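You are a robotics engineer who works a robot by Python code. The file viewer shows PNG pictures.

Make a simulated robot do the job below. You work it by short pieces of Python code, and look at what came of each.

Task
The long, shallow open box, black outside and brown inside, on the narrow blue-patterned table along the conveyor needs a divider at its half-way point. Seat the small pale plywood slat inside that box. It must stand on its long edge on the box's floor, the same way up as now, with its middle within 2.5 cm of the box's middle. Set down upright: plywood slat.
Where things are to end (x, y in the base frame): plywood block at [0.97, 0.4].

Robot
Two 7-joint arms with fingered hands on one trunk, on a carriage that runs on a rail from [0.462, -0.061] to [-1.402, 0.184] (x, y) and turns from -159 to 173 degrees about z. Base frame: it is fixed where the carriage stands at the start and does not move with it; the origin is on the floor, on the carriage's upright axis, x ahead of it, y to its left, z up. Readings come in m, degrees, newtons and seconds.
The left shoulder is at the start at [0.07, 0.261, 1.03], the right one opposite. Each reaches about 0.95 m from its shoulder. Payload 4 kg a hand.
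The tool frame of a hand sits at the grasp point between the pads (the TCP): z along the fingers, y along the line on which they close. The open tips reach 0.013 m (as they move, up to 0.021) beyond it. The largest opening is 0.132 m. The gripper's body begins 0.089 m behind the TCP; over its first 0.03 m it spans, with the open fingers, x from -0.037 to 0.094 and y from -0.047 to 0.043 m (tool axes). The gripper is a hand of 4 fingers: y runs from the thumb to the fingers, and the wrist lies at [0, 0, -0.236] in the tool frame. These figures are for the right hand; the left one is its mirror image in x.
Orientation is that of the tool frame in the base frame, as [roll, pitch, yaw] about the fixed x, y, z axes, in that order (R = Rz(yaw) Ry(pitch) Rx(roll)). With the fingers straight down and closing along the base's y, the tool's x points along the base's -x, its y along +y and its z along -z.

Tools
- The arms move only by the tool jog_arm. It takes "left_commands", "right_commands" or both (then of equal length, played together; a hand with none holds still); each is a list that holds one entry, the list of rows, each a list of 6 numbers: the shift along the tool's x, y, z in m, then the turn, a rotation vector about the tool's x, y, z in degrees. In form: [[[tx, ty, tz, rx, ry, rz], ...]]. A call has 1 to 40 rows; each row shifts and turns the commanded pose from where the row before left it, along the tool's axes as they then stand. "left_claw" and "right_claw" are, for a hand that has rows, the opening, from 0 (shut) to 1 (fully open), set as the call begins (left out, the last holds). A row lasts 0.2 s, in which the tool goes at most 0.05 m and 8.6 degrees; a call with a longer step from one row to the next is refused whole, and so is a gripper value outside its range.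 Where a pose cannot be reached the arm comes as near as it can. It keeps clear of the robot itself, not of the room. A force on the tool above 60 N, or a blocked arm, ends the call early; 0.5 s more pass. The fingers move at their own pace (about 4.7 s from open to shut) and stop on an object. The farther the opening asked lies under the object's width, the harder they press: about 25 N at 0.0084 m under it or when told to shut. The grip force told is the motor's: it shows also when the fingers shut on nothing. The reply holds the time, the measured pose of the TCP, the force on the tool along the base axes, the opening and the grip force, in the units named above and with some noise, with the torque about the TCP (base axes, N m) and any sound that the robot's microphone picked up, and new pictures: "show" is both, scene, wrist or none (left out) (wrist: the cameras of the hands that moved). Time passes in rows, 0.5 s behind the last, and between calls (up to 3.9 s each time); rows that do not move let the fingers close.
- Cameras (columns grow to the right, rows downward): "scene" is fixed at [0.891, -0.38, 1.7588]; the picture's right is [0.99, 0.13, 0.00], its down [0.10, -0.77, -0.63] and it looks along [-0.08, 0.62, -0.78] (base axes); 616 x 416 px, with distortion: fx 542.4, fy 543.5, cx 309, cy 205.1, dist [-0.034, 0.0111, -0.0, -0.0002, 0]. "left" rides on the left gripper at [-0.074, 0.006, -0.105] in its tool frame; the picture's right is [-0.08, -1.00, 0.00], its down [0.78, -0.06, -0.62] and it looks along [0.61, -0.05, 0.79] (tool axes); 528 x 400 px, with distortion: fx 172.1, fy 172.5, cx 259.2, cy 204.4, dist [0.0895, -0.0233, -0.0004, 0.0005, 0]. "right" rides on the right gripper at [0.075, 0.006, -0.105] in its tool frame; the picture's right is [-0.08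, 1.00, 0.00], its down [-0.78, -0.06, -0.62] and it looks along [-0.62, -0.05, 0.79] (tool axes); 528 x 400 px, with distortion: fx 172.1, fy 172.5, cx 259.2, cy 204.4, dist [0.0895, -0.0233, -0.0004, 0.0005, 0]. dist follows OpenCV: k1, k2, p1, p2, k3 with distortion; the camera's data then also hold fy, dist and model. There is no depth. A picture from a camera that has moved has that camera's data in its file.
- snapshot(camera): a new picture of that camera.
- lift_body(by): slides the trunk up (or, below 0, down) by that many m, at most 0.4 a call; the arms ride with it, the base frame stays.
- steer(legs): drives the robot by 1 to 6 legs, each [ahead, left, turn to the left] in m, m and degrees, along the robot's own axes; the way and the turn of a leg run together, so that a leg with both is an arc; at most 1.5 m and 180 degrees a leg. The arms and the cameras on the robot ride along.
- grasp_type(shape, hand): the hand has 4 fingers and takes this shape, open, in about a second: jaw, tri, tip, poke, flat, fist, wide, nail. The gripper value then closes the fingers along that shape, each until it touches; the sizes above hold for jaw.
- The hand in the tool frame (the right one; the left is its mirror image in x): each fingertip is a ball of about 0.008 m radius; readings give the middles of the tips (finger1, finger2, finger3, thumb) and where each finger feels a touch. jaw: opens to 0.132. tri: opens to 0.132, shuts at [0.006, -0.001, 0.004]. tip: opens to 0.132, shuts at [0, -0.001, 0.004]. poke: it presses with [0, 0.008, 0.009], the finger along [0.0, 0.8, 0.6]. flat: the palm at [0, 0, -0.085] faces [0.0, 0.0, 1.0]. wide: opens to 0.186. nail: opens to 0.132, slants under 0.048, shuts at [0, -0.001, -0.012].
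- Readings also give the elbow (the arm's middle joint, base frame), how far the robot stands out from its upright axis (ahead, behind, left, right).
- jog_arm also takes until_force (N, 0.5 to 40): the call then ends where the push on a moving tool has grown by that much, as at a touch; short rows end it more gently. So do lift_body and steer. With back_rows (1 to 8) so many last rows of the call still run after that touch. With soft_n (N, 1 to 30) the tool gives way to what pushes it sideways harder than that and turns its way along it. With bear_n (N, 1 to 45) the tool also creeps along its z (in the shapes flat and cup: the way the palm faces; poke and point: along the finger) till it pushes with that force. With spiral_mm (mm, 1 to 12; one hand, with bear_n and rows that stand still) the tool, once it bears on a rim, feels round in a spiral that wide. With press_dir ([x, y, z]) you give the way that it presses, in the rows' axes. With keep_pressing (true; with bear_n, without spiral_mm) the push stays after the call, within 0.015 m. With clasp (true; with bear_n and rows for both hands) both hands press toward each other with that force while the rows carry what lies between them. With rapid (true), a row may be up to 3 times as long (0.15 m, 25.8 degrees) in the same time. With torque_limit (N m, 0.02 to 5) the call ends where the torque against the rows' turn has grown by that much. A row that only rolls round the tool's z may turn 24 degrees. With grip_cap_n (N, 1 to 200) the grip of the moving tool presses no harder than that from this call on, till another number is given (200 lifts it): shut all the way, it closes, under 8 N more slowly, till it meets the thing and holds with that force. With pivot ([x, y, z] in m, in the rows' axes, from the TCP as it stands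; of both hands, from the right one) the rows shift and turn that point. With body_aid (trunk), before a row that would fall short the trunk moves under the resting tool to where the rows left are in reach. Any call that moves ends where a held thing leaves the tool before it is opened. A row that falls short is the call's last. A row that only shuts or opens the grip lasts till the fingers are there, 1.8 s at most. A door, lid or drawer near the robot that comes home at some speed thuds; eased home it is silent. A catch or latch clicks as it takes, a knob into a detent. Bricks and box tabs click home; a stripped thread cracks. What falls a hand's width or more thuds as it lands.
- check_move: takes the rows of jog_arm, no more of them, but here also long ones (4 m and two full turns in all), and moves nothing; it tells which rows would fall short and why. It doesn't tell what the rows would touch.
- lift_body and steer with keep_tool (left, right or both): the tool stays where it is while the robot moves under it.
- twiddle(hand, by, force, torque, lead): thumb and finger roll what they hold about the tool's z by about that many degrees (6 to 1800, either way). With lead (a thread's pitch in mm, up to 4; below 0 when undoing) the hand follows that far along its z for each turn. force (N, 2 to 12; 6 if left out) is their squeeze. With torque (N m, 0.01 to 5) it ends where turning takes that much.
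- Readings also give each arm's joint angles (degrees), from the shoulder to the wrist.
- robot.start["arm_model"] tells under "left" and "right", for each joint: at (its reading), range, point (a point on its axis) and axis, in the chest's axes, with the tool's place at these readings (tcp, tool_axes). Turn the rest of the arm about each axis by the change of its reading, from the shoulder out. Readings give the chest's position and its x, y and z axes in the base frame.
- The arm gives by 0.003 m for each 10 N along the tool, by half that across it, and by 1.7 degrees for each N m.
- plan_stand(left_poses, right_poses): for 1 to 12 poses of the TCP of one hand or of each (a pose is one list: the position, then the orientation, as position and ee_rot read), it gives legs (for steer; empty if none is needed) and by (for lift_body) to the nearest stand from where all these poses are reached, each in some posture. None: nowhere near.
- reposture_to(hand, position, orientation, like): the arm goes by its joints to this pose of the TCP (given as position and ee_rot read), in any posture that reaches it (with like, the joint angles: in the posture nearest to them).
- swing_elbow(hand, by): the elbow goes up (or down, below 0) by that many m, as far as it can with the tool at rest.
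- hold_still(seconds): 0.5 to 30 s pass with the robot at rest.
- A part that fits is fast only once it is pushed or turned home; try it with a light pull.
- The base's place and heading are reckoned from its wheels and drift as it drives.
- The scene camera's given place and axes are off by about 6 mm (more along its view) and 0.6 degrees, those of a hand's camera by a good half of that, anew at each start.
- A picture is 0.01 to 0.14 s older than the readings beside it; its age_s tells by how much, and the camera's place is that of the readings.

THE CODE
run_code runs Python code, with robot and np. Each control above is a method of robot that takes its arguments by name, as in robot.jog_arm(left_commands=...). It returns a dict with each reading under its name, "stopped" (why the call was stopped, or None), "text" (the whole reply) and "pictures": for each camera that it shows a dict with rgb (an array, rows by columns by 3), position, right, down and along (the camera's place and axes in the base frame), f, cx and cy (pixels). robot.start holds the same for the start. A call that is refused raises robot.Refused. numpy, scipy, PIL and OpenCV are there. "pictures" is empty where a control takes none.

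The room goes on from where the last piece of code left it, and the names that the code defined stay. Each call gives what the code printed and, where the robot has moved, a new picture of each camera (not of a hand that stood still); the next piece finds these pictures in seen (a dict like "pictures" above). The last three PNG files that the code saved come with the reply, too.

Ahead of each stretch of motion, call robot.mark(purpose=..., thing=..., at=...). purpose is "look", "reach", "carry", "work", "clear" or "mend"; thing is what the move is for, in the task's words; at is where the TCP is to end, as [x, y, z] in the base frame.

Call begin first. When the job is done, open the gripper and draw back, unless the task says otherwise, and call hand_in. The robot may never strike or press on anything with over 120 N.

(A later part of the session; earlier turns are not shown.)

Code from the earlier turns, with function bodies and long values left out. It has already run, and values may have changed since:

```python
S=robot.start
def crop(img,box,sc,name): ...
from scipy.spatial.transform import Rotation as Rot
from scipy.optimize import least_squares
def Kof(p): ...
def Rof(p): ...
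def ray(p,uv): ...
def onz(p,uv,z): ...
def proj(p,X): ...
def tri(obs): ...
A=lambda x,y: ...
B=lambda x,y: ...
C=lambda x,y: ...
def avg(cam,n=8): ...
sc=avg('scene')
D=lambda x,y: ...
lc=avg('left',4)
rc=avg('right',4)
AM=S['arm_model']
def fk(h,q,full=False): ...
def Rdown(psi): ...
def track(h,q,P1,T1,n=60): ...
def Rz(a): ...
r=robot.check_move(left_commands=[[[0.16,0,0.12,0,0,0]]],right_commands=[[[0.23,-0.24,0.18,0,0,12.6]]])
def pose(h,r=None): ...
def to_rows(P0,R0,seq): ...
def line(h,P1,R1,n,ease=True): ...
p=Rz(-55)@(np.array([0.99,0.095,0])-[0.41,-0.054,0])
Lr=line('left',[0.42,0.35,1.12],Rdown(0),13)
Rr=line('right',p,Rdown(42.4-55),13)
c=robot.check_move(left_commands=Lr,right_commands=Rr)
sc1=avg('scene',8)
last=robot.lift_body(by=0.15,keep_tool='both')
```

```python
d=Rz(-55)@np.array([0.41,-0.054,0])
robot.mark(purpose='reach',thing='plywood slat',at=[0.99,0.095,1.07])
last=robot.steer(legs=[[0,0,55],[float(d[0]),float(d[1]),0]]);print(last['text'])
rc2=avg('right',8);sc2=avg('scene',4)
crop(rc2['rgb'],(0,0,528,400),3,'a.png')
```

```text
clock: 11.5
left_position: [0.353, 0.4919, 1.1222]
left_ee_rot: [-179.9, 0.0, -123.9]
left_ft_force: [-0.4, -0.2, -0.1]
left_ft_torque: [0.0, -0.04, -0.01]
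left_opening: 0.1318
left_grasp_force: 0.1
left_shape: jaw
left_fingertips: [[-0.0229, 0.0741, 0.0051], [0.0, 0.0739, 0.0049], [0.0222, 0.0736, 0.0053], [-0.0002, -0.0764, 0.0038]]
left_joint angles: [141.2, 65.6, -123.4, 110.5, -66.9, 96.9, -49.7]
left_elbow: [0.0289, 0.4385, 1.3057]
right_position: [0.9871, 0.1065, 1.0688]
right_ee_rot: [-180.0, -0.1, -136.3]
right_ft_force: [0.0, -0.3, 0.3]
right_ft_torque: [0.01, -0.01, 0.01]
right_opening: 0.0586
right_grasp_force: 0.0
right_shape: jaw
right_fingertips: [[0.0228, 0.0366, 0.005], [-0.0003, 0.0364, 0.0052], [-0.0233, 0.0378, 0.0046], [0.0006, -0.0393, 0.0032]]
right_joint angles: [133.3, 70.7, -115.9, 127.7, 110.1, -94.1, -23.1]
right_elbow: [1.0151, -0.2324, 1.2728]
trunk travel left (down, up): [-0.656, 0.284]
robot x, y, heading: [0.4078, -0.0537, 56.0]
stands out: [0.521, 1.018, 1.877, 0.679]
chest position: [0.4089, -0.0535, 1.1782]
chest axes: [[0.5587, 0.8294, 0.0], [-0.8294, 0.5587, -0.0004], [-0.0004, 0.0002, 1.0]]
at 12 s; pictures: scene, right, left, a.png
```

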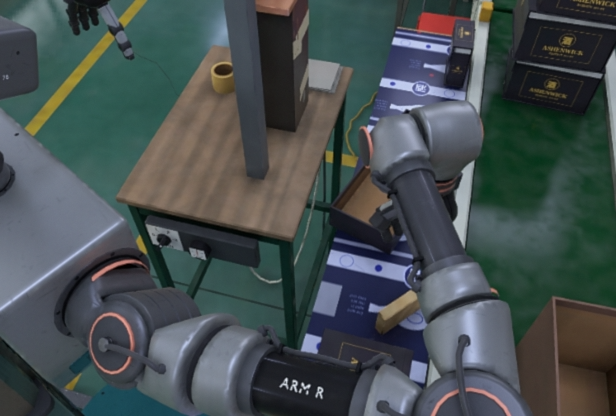

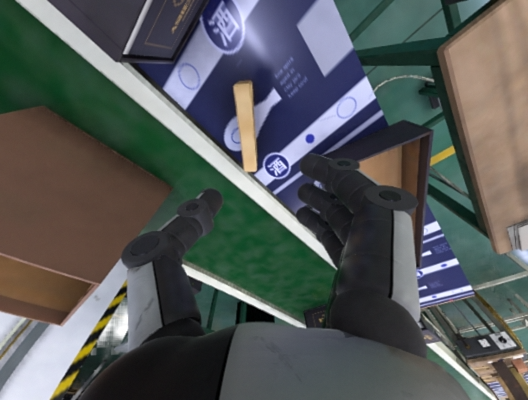

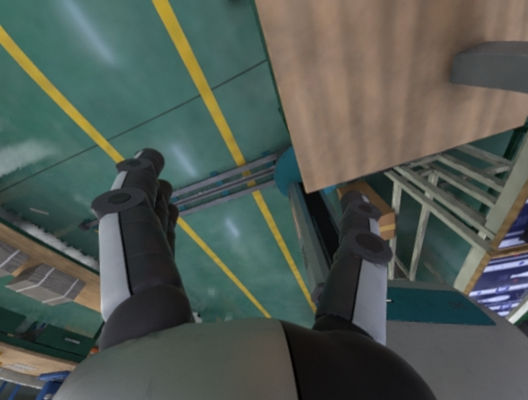

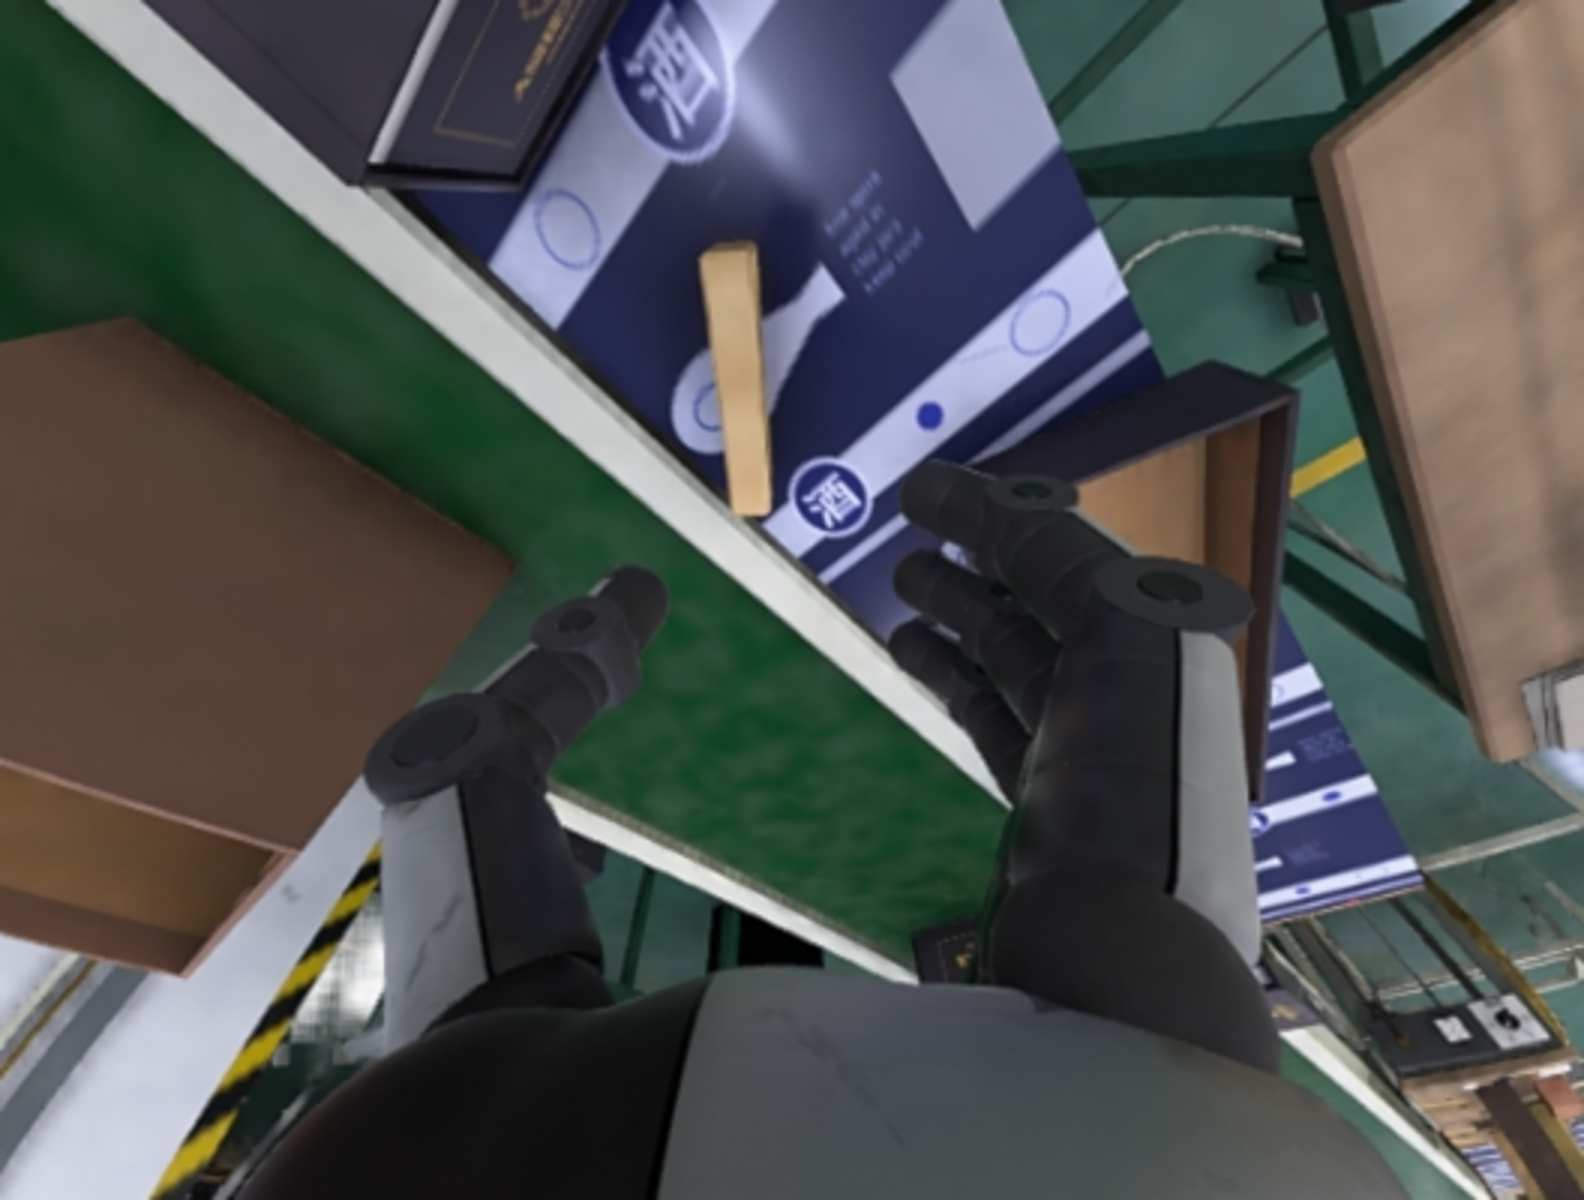

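```python
crop(rc2['rgb'],(200,60,320,190),8,'a.png')
crop(rc2['rgb'],(280,10,450,190),6,'b.png')
crop(sc1['rgb'],(300,190,450,345),7,'c.png')
```

```text
at 12 s; pictures: a.png, b.png, c.png
```

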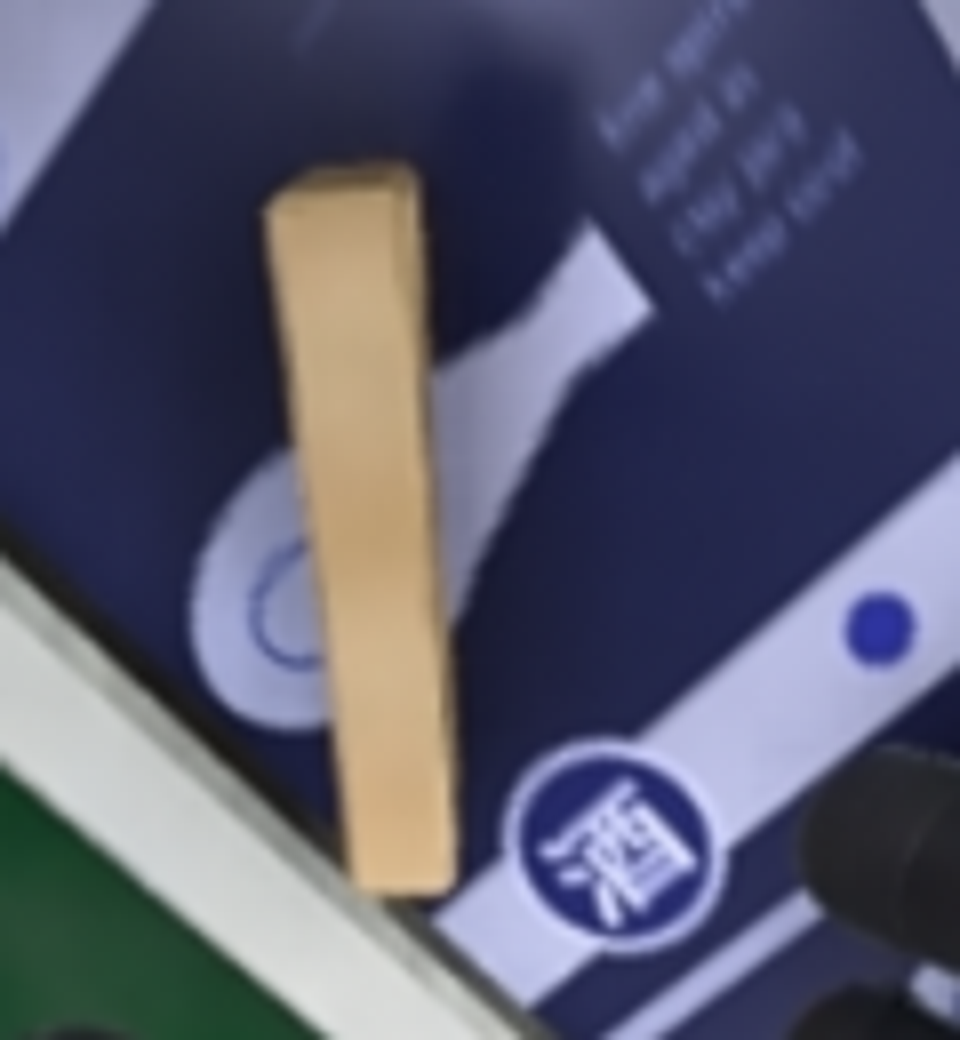

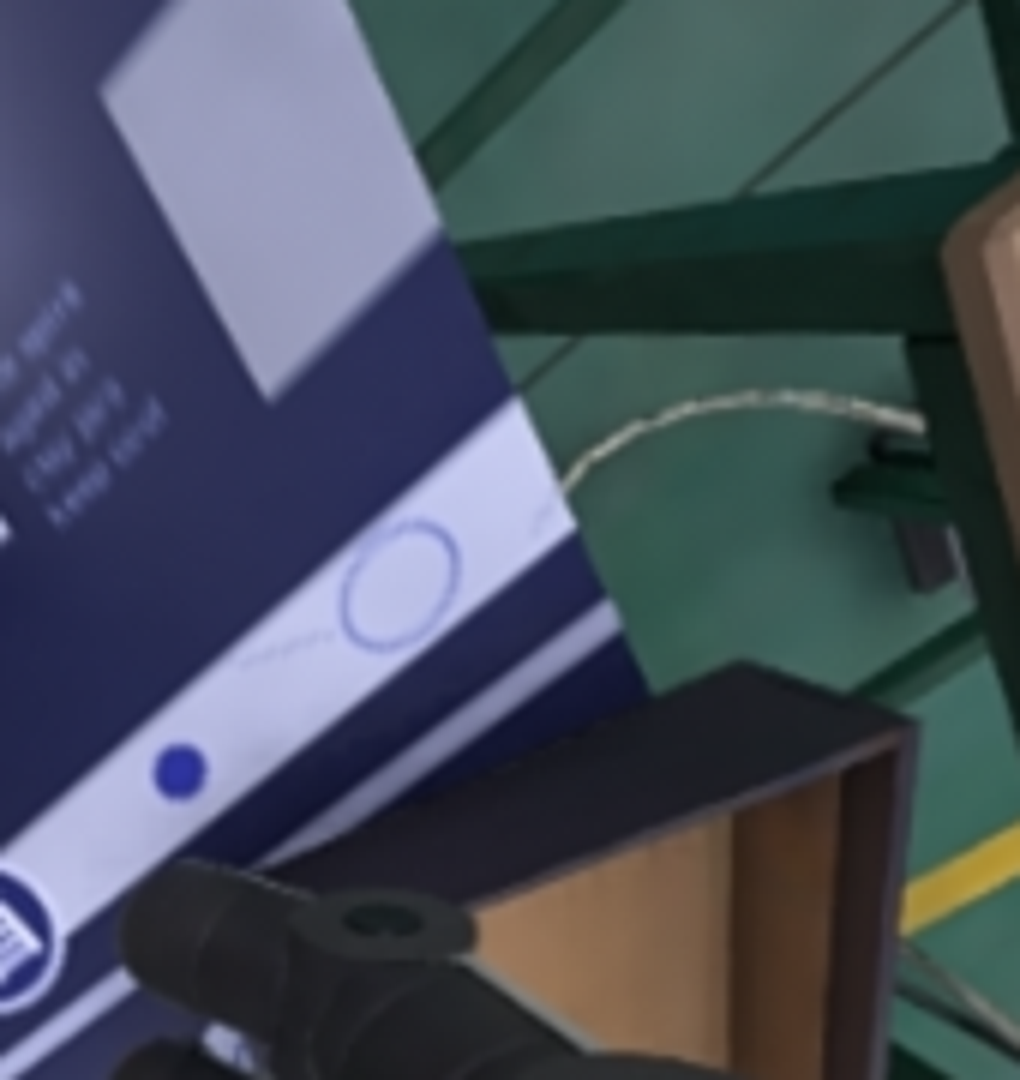

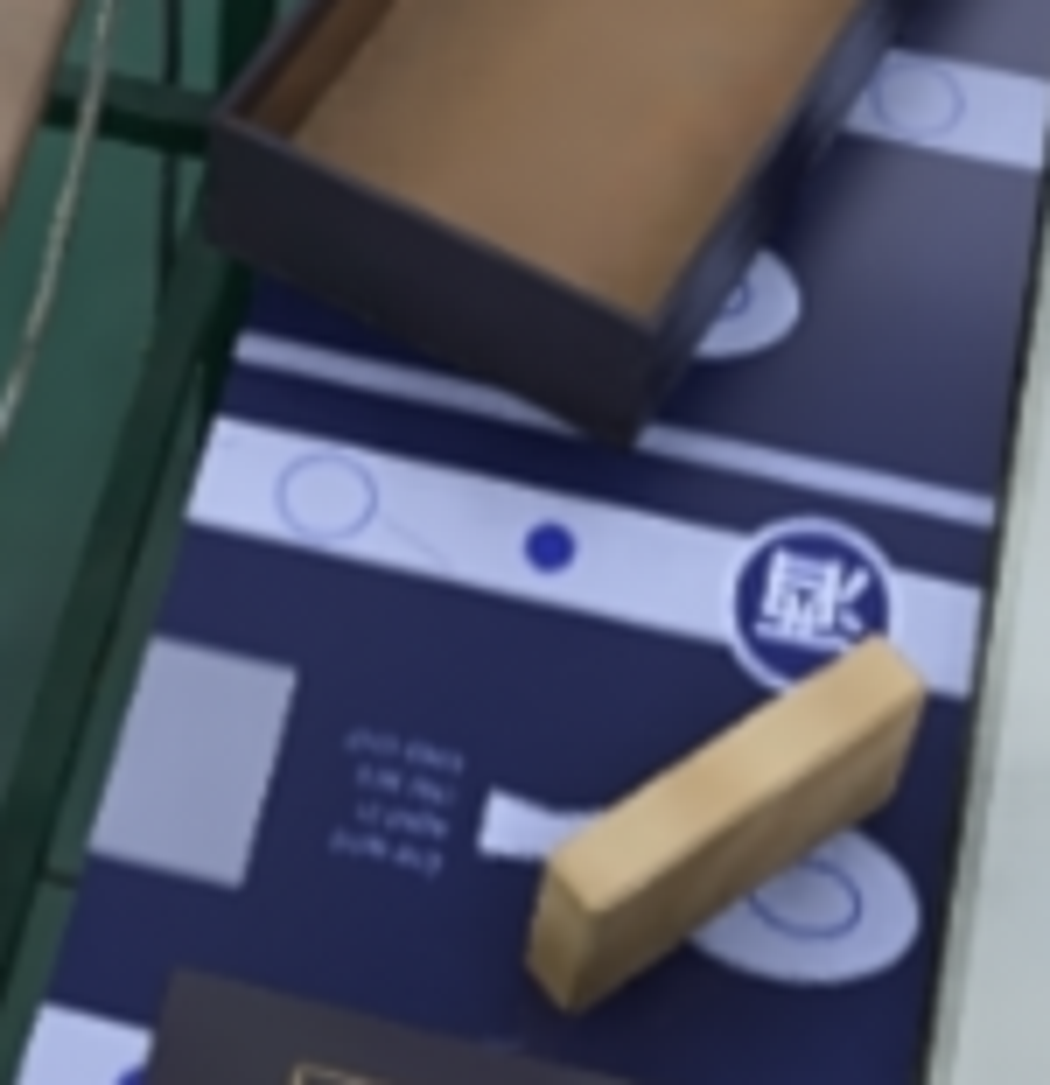

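```python
Z=lambda x0,y0,s:(lambda x,y:(x0+x/s-.5,y0+y/s-.5))
a=Z(200,60,8);b=Z(280,10,6);c=Z(300,190,7)
tab={'dot':(c(550,547),a(880,629)),'ring':(c(327,496),b(400,586)),'logo':(c(812,606),a(615,846)),
'sq1':(c(297,669),b(270,405)),'sq2':(c(241,889),b(99,95)),'neck1':(c(492,789),a(657,308)),'neck2':(c(478,852),a(591,222)),
'band1':(c(187,517),b(517,394)),'band2':(c(219,416),b(577,526)),'band3':(c(968,697),a(432,921)),'band4':(c(981,592),a(526,1008)),'sq3':(c(156,635),b(443,228))}
oth={'s1':(c(547,856),a(392,188)),'s2':(c(590,914),a(263,203)),'s3':(c(928,682),a(355,898)),'s4':(c(878,632),a(453,894)),
'rim':(c(213,114),b(919,720)),'bot':(c(204,238),b(742,657))}
for k,(u,v) in {**tab,**oth}.items(): print(k,*tri([(sc1,u),(rc2,v)]))
def adj(p,x):
    q=dict(p);R=Rot.from_rotvec(x[3:6]).as_matrix()@Rof(p)
    q['position']=np.array(p['position'])+x[:3];q['right'],q['down'],q['along']=R.T;return q
def slatpts(s):
    cx,cy,ps,L,W,zt=s;u=np.array([np.cos(ps),np.sin(ps),0]);v=np.array([-u[1],u[0],0]);c0=np.array([cx,cy,zt])
    return np.array([c0-u*L/2+v*W/2,c0-u*L/2-v*W/2,c0+u*L/2-v*W/2,c0+u*L/2+v*W/2])
def res(x):
    s=adj(sc1,x[:6]);h=adj(rc2,x[6:12]);z=x[12];r=[]
    for u,v in tab.values(): r+=list((onz(s,u,z)-onz(h,v,z))[:2]/0.0008)
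    P=slatpts(x[13:19])
    for i,k in enumerate(['s1','s2','s3','s4']):
        r+=list((proj(s,P[i])[0]-oth[k][0])/0.5)+list((proj(h,P[i])[0]-oth[k][1])/0.5)
    Q=P.copy();Q[:,2]=z
    for i,u in enumerate([c(524,968),c(569,1019),c(893,797)]): r+=list((proj(s,Q[i])[0]-u)/0.7)
    r+=list((proj(h,Q[0])[0]-a(417,160))/0.7)
    r+=list(x[:3]/0.006)+list(x[3:6]/0.008)+list(x[6:9]/0.003)+list(x[9:12]/0.005)
    return np.array(r)
x0=np.r_[np.zeros(12),0.865,0.997,0.1,0.74,0.11,0.018,0.92]
f=least_squares(res,x0,x_scale=0.01);x=f.x;print(f.cost,x[:12],x[12],x[13:],np.degrees(x[15]))
scA=adj(sc1,x[:6]);rcA=adj(rc2,x[6:12])
for k in('rim','bot'):print(k,tri([(scA,oth[k][0]),(rcA,oth[k][1])]))
print('hand cam only',np.mean([onz(rc2,oth[k][1],x[18]) for k in ['s1','s2','s3','s4']],0))
P,R=pose('right');print(proj(rc2,P+np.array(last['right_fingertips'])@R.T)*3+1.5)
```

```text
dot [0.948  0.174  0.8987] [0.0004313057785165538, 0.00043130577851653644]
ring [0.889  0.1831 0.8964] [0.0011237572672577638, 0.0011237572672579432]
logo [1.0179 0.1708 0.8865] [0.0021712722605045577, 0.0021712722605043023]
sq1 [0.8858 0.1347 0.887 ] [0.0010154213979405757, 0.0010154213979403574]
sq2 [0.8775 0.0719 0.8821] [0.0008516022548040209, 0.000851602254804231]
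neck1 [0.9379 0.1062 0.8873] [0.00018313912458152497, 0.00018313912458150063]
neck2 [0.936  0.0894 0.884 ] [0.00021093048191784093, 0.0002109304819180447]
band1 [0.8525 0.1749 0.8896] [0.0020860511722521477, 0.0020860511722523268]
band2 [0.8575 0.2069 0.892 ] [0.00204466901251511, 0.0020446690125150878]
band3 [1.0607 0.152  0.8805] [0.0015382257081643755, 0.0015382257081644377]
band4 [1.0652 0.1858 0.8792] [0.0014391025499211473, 0.0014391025499213507]
sq3 [0.848  0.1391 0.8877] [0.0014317024820498852, 0.0014317024820501005]
s1 [0.9494 0.06   0.9408] [3.805117727083038e-05, 3.8051177270870575e-05]
s2 [0.9613 0.0472 0.9389] [0.0009182280819958118, 0.0009182280819960522]
s3 [1.0395 0.1189 0.9405] [0.0012058620268414284, 0.0012058620268413781]
s4 [1.0277 0.1331 0.9386] [0.000983088268104976, 0.0009830882681049716]
rim [0.8453 0.2745 0.9365] [0.0033958151496787893, 0.0033958151496787424]
bot [0.8458 0.2703 0.885 ] [0.003254225099637367, 0.0032542250996372467]
10.555807613732751 [ 0.0034  0.0025  0.0014 -0.0081  0.0008  0.0065 -0.0008 -0.0006 -0.0004
  0.0003 -0.0005 -0.0035] 0.8733481960551612 [0.9954 0.0896 0.7465 0.1082 0.0185 0.9321] 42.77078849175894
rim (array([0.8442, 0.2734, 0.9329]), [0.0005056607110289524, 0.000505660711029186])
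bot (array([0.8433, 0.2753, 0.8724]), [0.00038911656276515105, 0.00038911656276516314])
hand cam only [0.9963 0.0904 0.9321]
[[935.0976 480.0547]
 [923.5499 566.3442]
 [921.2559 636.31  ]
 [628.424  586.8452]]
at 12 s; pictures: none, as the robot has not moved
```

```python
robot.mark(purpose='reach',thing='plywood slat',at=[0.996,0.090,0.912])
last=robot.jog_arm(right_commands=line('right',[0.996,0.0905,0.965],Rdown(42.7),7));print(last['text'])
rc3=avg('right',8)
crop(rc3['rgb'],(190,60,390,250),6,'a.png');crop(rc3['rgb'],(300,0,528,200),5,'b.png')
```

```text
clock: 13.2
left_position: [0.3532, 0.4918, 1.1222]
left_ee_rot: [-179.9, 0.0, -123.9]
left_ft_force: [-0.4, 0.1, -0.2]
left_ft_torque: [0.03, -0.04, -0.01]
left_opening: 0.1318
left_grasp_force: 0.2
left_shape: jaw
left_fingertips: [[-0.0229, 0.0741, 0.0051], [0.0, 0.0739, 0.0049], [0.0222, 0.0736, 0.0053], [-0.0002, -0.0764, 0.0038]]
left_joint angles: [141.3, 65.6, -123.3, 110.4, -66.9, 97.0, -49.7]
left_elbow: [0.0289, 0.4385, 1.3057]
right_position: [0.9956, 0.0913, 0.9655]
right_ee_rot: [-180.0, -0.4, -137.3]
right_ft_force: [-0.4, 0.2, 0.3]
right_ft_torque: [-0.02, -0.03, 0.02]
right_opening: 0.0586
right_grasp_force: 0.1
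right_shape: jaw
right_fingertips: [[0.0228, 0.0366, 0.005], [-0.0003, 0.0364, 0.0052], [-0.0233, 0.0378, 0.0046], [0.0006, -0.0393, 0.0032]]
right_joint angles: [124.6, 75.5, -123.9, 132.2, 96.4, -84.6, -22.8]
right_elbow: [1.0192, -0.2526, 1.2306]
right joints allow a turn about the tool's z of: [190.0, -150.0]
trunk travel left (down, up): [-0.656, 0.284]
robot x, y, heading: [0.4079, -0.0537, 56.0]
stands out: [0.521, 1.018, 1.877, 0.691]
chest position: [0.4089, -0.0536, 1.1781]
chest axes: [[0.5587, 0.8294, 0.0], [-0.8294, 0.5587, -0.0001], [-0.0001, 0.0001, 1.0]]
at 13 s; pictures: scene, right, a.png, b.png
```

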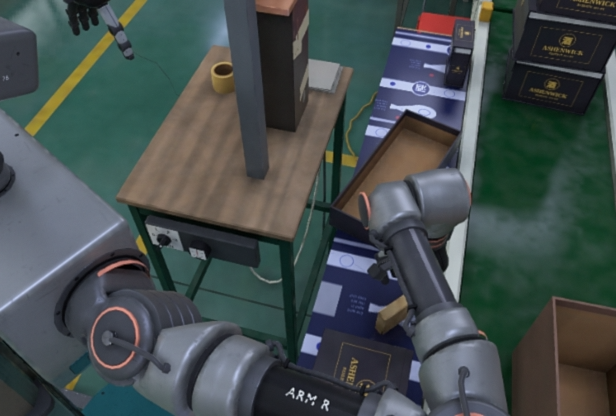

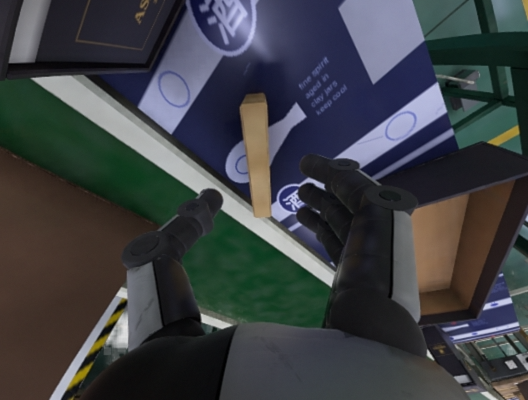

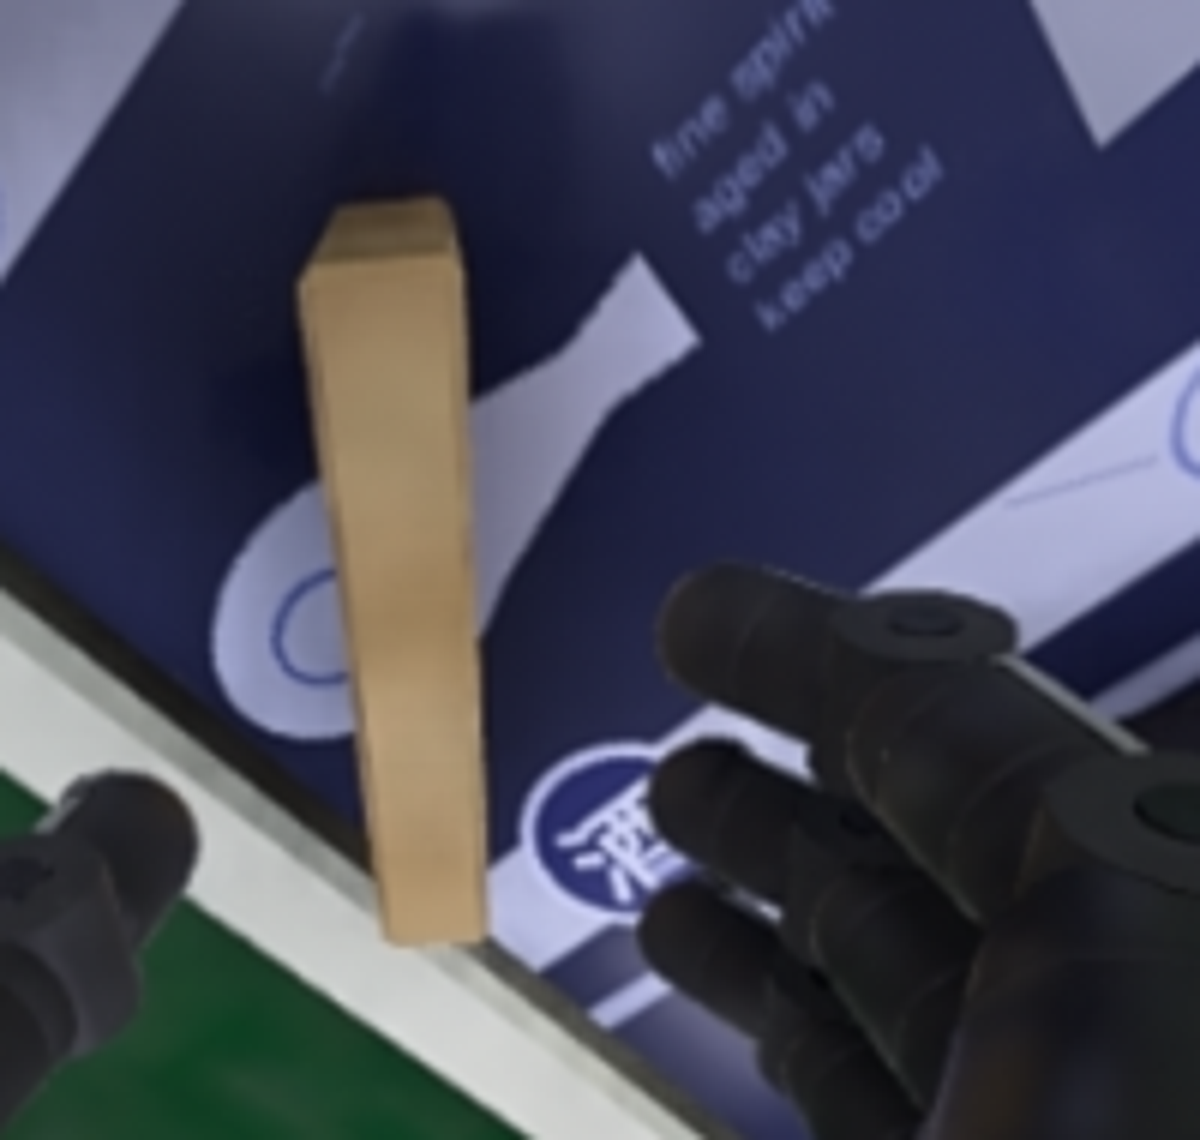

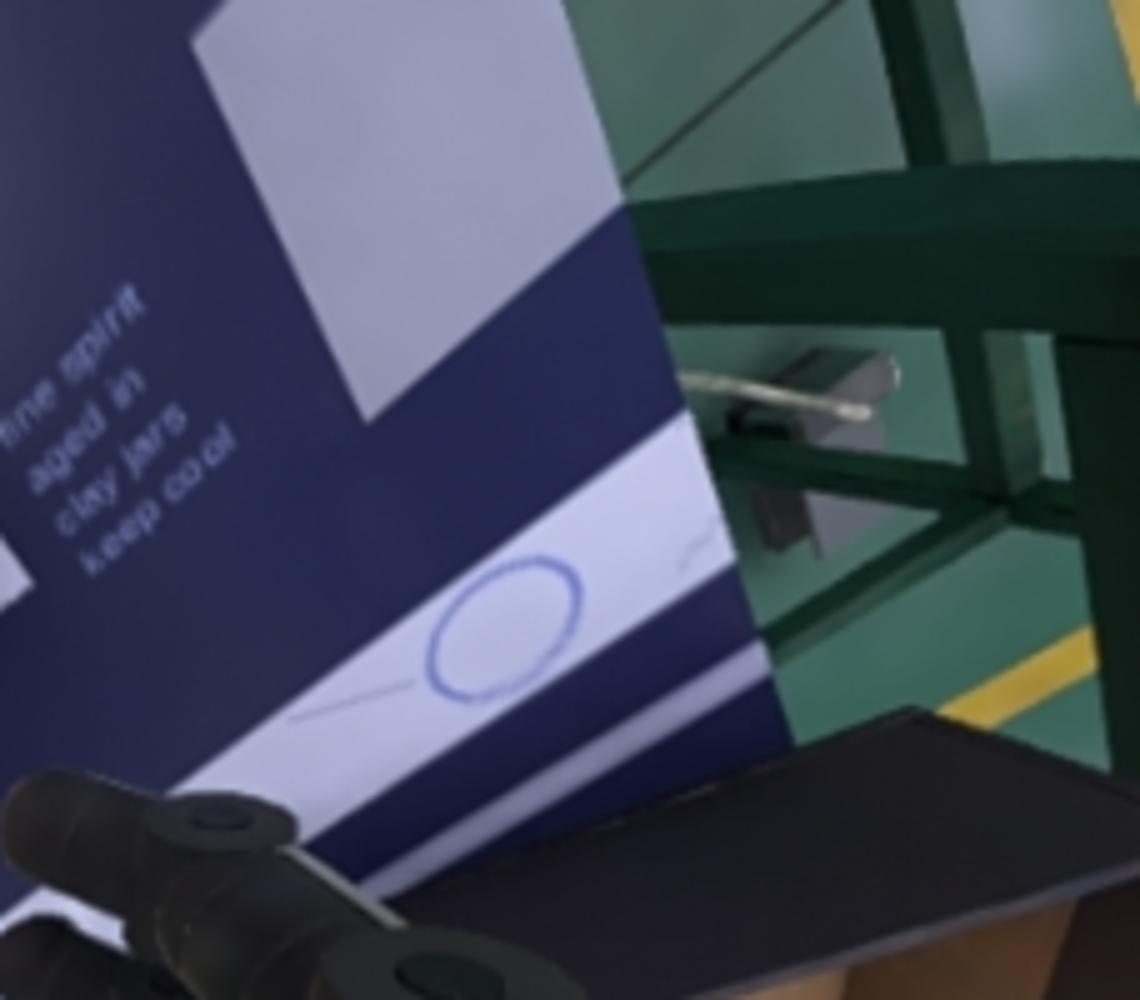

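```python
a3=Z(190,60,6);b3=Z(300,0,5)
t3={'ring':b3(504,629),'sq1':b3(366,425),'sq2':b3(190,40),'neck1':a3(702,341),'neck2':a3(639,253),'band1':b3(689,406),'band2':b3(737,560),'band4':a3(537,973),'sq3':b3(625,201)}
s3=[a3(463,252),a3(297,270),a3(386,949),a3(488,941)]
def adjh(p,x,e=np.zeros(6)):
    R=Rof(p);return adj(p,np.r_[R@x[:3],R@x[3:6]]+e)
def res(x):
    s=adj(sc1,x[:6]);h=adjh(rc2,x[6:12],x[19:25]);h3=adjh(rc3,x[6:12]);z=x[12];r=[]
    for k,(u,v) in tab.items():
        r+=list((onz(s,u,z)-onz(h,v,z))[:2]/0.0008)
        if k in t3: r+=list(((onz(s,u,z)+onz(h,v,z))/2-onz(h3,t3[k],z))[:2]/0.0007)
    P=slatpts(x[13:19])
    for i,k in enumerate(['s1','s2','s3','s4']):
        r+=list((proj(s,P[i])[0]-oth[k][0])/0.5)+list((proj(h,P[i])[0]-oth[k][1])/0.5)+list((proj(h3,P[i])[0]-s3[i])/0.5)
    Q=P.copy();Q[:,2]=z
    for i,u in enumerate([c(524,968),c(569,1019),c(893,797)]): r+=list((proj(s,Q[i])[0]-u)/0.7)
    r+=list((proj(h,Q[0])[0]-a(417,160))/0.7)+list((proj(h3,Q[:2])-[a3(447,194),a3(335,204)]).ravel()/0.7)
    r+=list(x[:3]/0.006)+list(x[3:6]/0.008)+list(x[6:9]/0.002)+list(x[9:12]/0.005)+list(x[19:22]/0.0005)+list(x[22:25]/0.001)
    return np.array(r)
f=least_squares(res,np.r_[x[:19],np.zeros(6)],x_scale=0.01);x=f.x;print(f.cost,x[:12],x[12],x[13:19],np.degrees(x[15]))
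cov=np.linalg.inv(f.jac.T@f.jac);print(np.sqrt(np.diag(cov))[12:19])
scA=adj(sc1,x[:6]);rcA=adjh(rc2,x[6:12],x[19:25]);rcB=adjh(rc3,x[6:12])
for k in('rim','bot'):print(k,tri([(scA,oth[k][0]),(rcA,oth[k][1])]))
zr=tri([(scA,oth['rim'][0]),(rcA,oth['rim'][1])])[0][2]
BX=np.array([onz(scA,A(*q),zr) for q in [(152,581),(468,740),(807,208),(531,96)]])
print(BX,BX.mean(0),[round(float(np.linalg.norm(BX[i]-BX[i-1])),4) for i in range(4)],[round(float(np.degrees(np.arctan2(*(BX[i]-BX[i-1])[1::-1]))),1) for i in range(4)])
print('hand cam only',np.mean([onz(rc3,u,x[18]) for u in s3],0))
P,R=pose('right')
for cam in (rc3,rcB): print((proj(cam,P+np.array(last['right_fingertips'])@R.T)+.5-[190,60])*6)
```

```text
21.577308305450476 [ 0.0019 -0.0045  0.0092 -0.0079  0.0013  0.0059  0.0006 -0.0005  0.0009
  0.0031 -0.0013  0.0036] 0.8660266884498705 [0.9955 0.0908 0.7417 0.1099 0.0192 0.9254] 42.49878620404666
[0.0025 0.0021 0.0021 0.0052 0.0009 0.0003 0.0024]
rim (array([0.842 , 0.2777, 0.9273]), [0.0002871850106914738, 0.0002871850106916443])
bot (array([0.8409, 0.2794, 0.8661]), [0.00023443914486863455, 0.0002344391448686743])
[[0.8419 0.2782 0.9273]
 [0.9688 0.2183 0.9273]
 [1.1069 0.5265 0.9273]
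 [0.9833 0.5839 0.9273]] [0.9752 0.4017 0.9273] [0.3368, 0.1403, 0.3378, 0.1363] [-114.8, -25.3, 65.9, 155.1]
hand cam only [0.9964 0.0908 0.9254]
[[730.6831 617.2854]
 [707.5147 788.543 ]
 [702.9475 927.4412]
 [114.1683 829.8498]]
[[727.5577 622.0303]
 [705.4469 794.0548]
 [701.819  933.5301]
 [108.4084 837.7807]]
at 13 s; pictures: none, as the robot has not moved
```

```python
robot.mark(purpose='reach',thing='plywood slat',at=[0.9955,0.0912,0.908])
last=robot.jog_arm(right_commands=line('right',[0.9955,0.0912,0.908],Rdown(42.5),5),right_claw=0.32)
def brief(r):
    print('stopped',r['stopped'])
    print('\n'.join(l for l in r['text'].split('\n') if not l.startswith(('left','chest axes','stands','trunk'))))
brief(last)
if not last['stopped']:
    last=robot.jog_arm(right_commands=[[[0]*6]*3],right_claw=0.0,grip_cap_n=15);brief(last)
rc4=avg('right',6);g4=last
crop(rc4['rgb'],(160,80,380,310),5,'a.png')
```

```text
stopped None
clock: 14.7
right_position: [0.9985, 0.093, 0.9089]
right_ee_rot: [179.9, 0.4, -137.3]
right_ft_force: [0.7, 1.3, 0.0]
right_ft_torque: [-0.03, -0.02, 0.04]
right_opening: 0.0414
right_grasp_force: 0.0
right_shape: jaw
right_fingertips: [[0.0232, 0.0287, 0.0054], [-0.0001, 0.0294, 0.0046], [-0.0226, 0.0291, 0.0054], [0.0001, -0.0309, 0.0036]]
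right_joint angles: [114.6, 75.8, -123.8, 132.2, 87.4, -78.5, -21.7]
right_elbow: [1.0223, -0.2452, 1.2109]
right joints allow a turn about the tool's z of: [190.0, -150.0]
robot x, y, heading: [0.4079, -0.0537, 56.0]
chest position: [0.4091, -0.0538, 1.1786]
stopped None
clock: 16.6
right_position: [0.9985, 0.093, 0.9085]
right_ee_rot: [179.9, 0.4, -137.3]
right_ft_force: [-0.8, 0.7, -0.2]
right_mean force: [-0.01, 0.13, 0.15]
right_ft_torque: [0.01, 0.02, -0.03]
right_opening: 0.0164
right_grasp_force: 15.1
right_shape: jaw
right_fingertips: [[0.0232, 0.0156, 0.0053], [0.0008, 0.015, 0.0058], [-0.0226, 0.0163, 0.0052], [0.0002, -0.0172, 0.0032]]
right_touch: [[0.023, 0.0103, 0.0052], [-0.0001, 0.0105, 0.0047], [-0.0222, 0.0108, 0.0055], [0.0003, -0.01, 0.0033]]
right_joint angles: [114.5, 75.8, -123.8, 132.2, 87.4, -78.5, -21.7]
right_elbow: [1.0223, -0.2452, 1.2109]
right joints allow a turn about the tool's z of: [190.0, -150.0]
robot x, y, heading: [0.4079, -0.0537, 56.0]
chest position: [0.409, -0.0536, 1.1786]
at 17 s; pictures: scene, right, a.png
```

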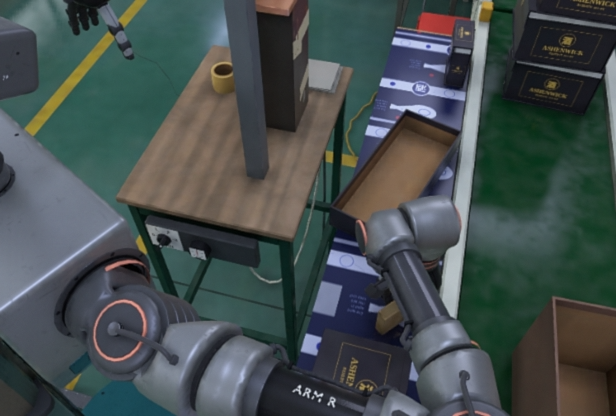

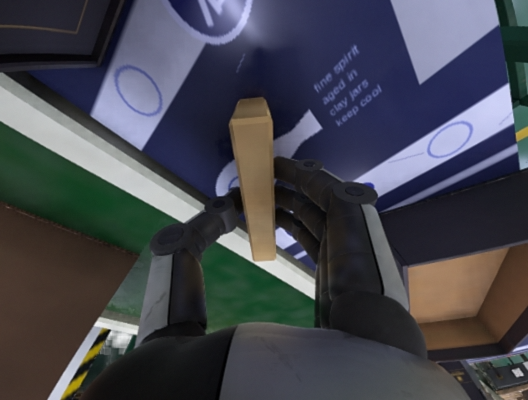

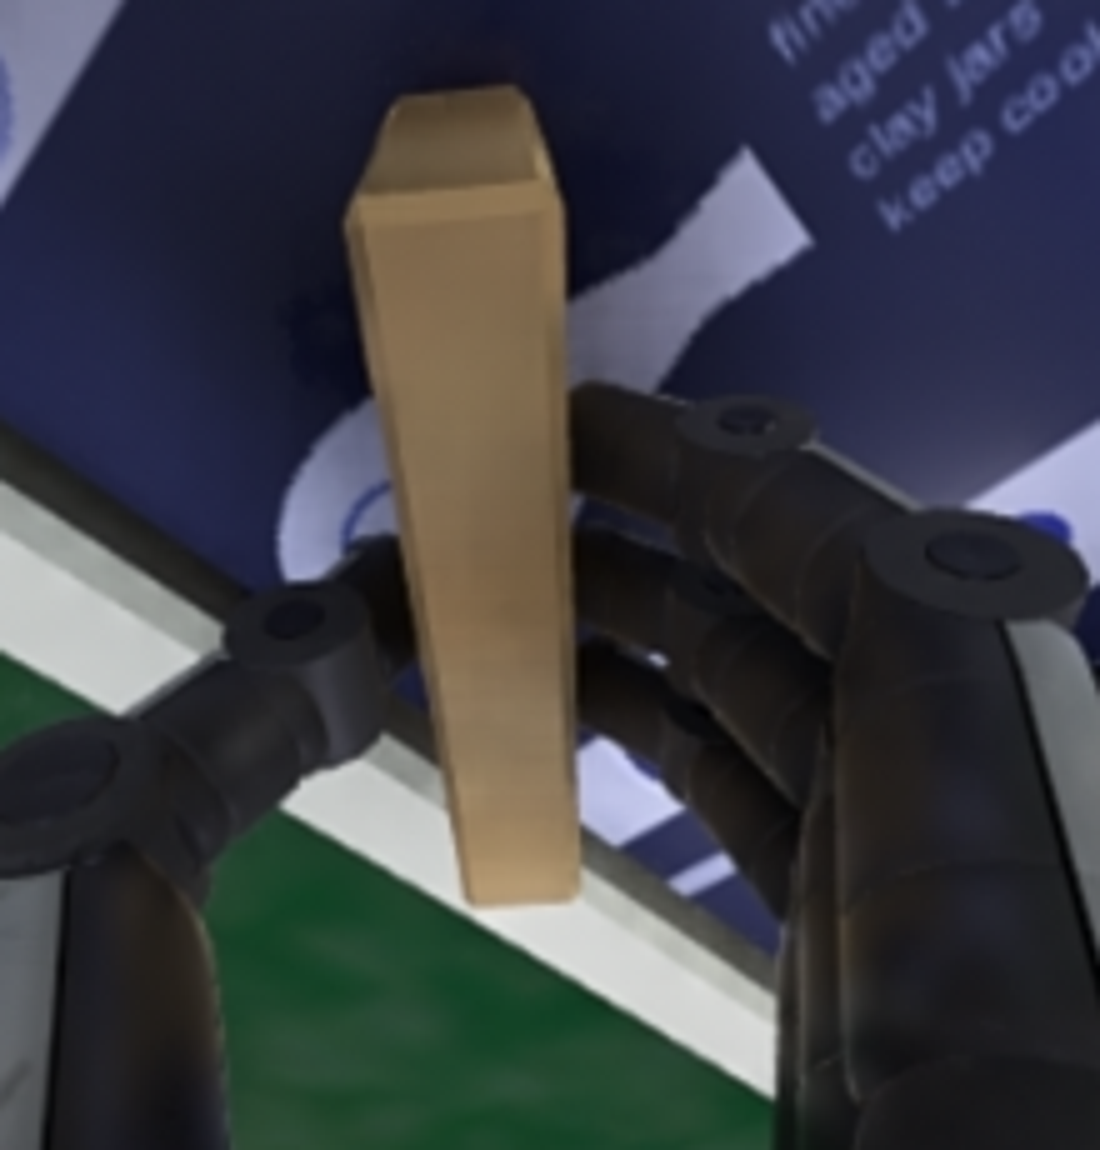

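```python
a4=Z(160,80,5);rcC=adjh(rc4,x[6:12])
s4=[a4(565,180),a4(343,200),a4(467,911),a4(581,903)]
T4=np.array([onz(rcC,u,x[18]-0.001) for u in s4]);print(T4,T4.mean(0))
dv=T4[2]+T4[3]-T4[0]-T4[1];ps4=np.degrees(np.arctan2(dv[1],dv[0]));print(ps4,np.linalg.norm(dv)/2)
print('bottom near',onz(rcC,a4(520,82),0.866),onz(rcC,a4(392,95),0.866))
print('neck',onz(rcC,a4(816,242),0.866),onz(rcB,t3['neck1'],0.866))
P0,R0=pose('right');off=R0.T@(T4.mean(0)-P0);print('in hand',off)
dpsi=-24.6-ps4;R1=Rz(dpsi)@R0
goal=np.array([0.975,0.402,0])-R1@off
ss=lambda u:(lambda v:v*v*(3-2*v))(min(max(u,0),1))
seq=[];N=18
for k in range(1,N+1):
    s=ss((k-3)/(N-3));P=P0+(goal-P0)*s
    P[2]=P0[2]+(1.005-P0[2])*ss(k/6)-0.02*ss((k-12)/6)
    seq.append((P,Rz(dpsi*s)@R0))
rows=to_rows(P0,R0,seq);print(np.abs(rows[0]).max(0))
ck=robot.check_move(right_commands=rows);print(ck['text'])
if 'every row is in reach' in ck['text'] and abs(ps4-42.5)<2 and np.linalg.norm(off[:2])<0.008:
    robot.mark(purpose='carry',thing='plywood slat',at=[float(goal[0]),float(goal[1]),0.912])
    last=robot.jog_arm(right_commands=rows);brief(last)
    rc5=avg('right',8);g5=last;crop(rc5['rgb'],(0,0,528,400),3,'a.png')
```

```text
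[[0.9496 0.0623 0.9244]
 [0.9636 0.0471 0.9244]
 [1.0482 0.1248 0.9244]
 [1.0341 0.1391 0.9244]] [0.9989 0.0933 0.9244]
42.41354891931751 0.11452026834229816
bottom near [0.9511 0.0599 0.866 ] [0.9636 0.0463 0.866 ]
neck [0.9388 0.1104 0.866 ] [0.9374 0.1093 0.866 ]
in hand [-0.0006 -0.     -0.0159]
[0.0116 0.0307 0.0232 0.0467 0.0117 6.6913]
every row is in reach
right fingertips at the last pose, as now bent (base frame): [[0.959, 0.424, 0.979], [0.98, 0.414, 0.979], [1.001, 0.405, 0.979], [0.967, 0.385, 0.981]]
stopped None
clock: 20.5
right_position: [0.9751, 0.4014, 0.9848]
right_ee_rot: [180.0, 0.6, 155.7]
right_ft_force: [0.3, -0.1, -1.4]
right_ft_torque: [-0.01, -0.02, 0.0]
right_opening: 0.0164
right_grasp_force: 15.3
right_shape: jaw
right_fingertips: [[0.0232, 0.0156, 0.0053], [0.0008, 0.015, 0.0058], [-0.0228, 0.0146, 0.0045], [0.0002, -0.0172, 0.0032]]
right_touch: [[0.0231, 0.0103, 0.0048], [-0.0006, 0.0102, 0.0045], [-0.0236, 0.0087, 0.0055], [0.0008, -0.0097, 0.0032]]
right_joint angles: [108.0, 25.3, -113.2, 79.1, 108.7, -79.0, 38.9]
right_elbow: [0.9636, 0.0639, 1.2759]
right joints allow a turn about the tool's z of: [140.0, -210.0]
robot x, y, heading: [0.4079, -0.0537, 56.0]
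chest position: [0.4099, -0.0533, 1.1792]
at 21 s; pictures: scene, right, a.png
```

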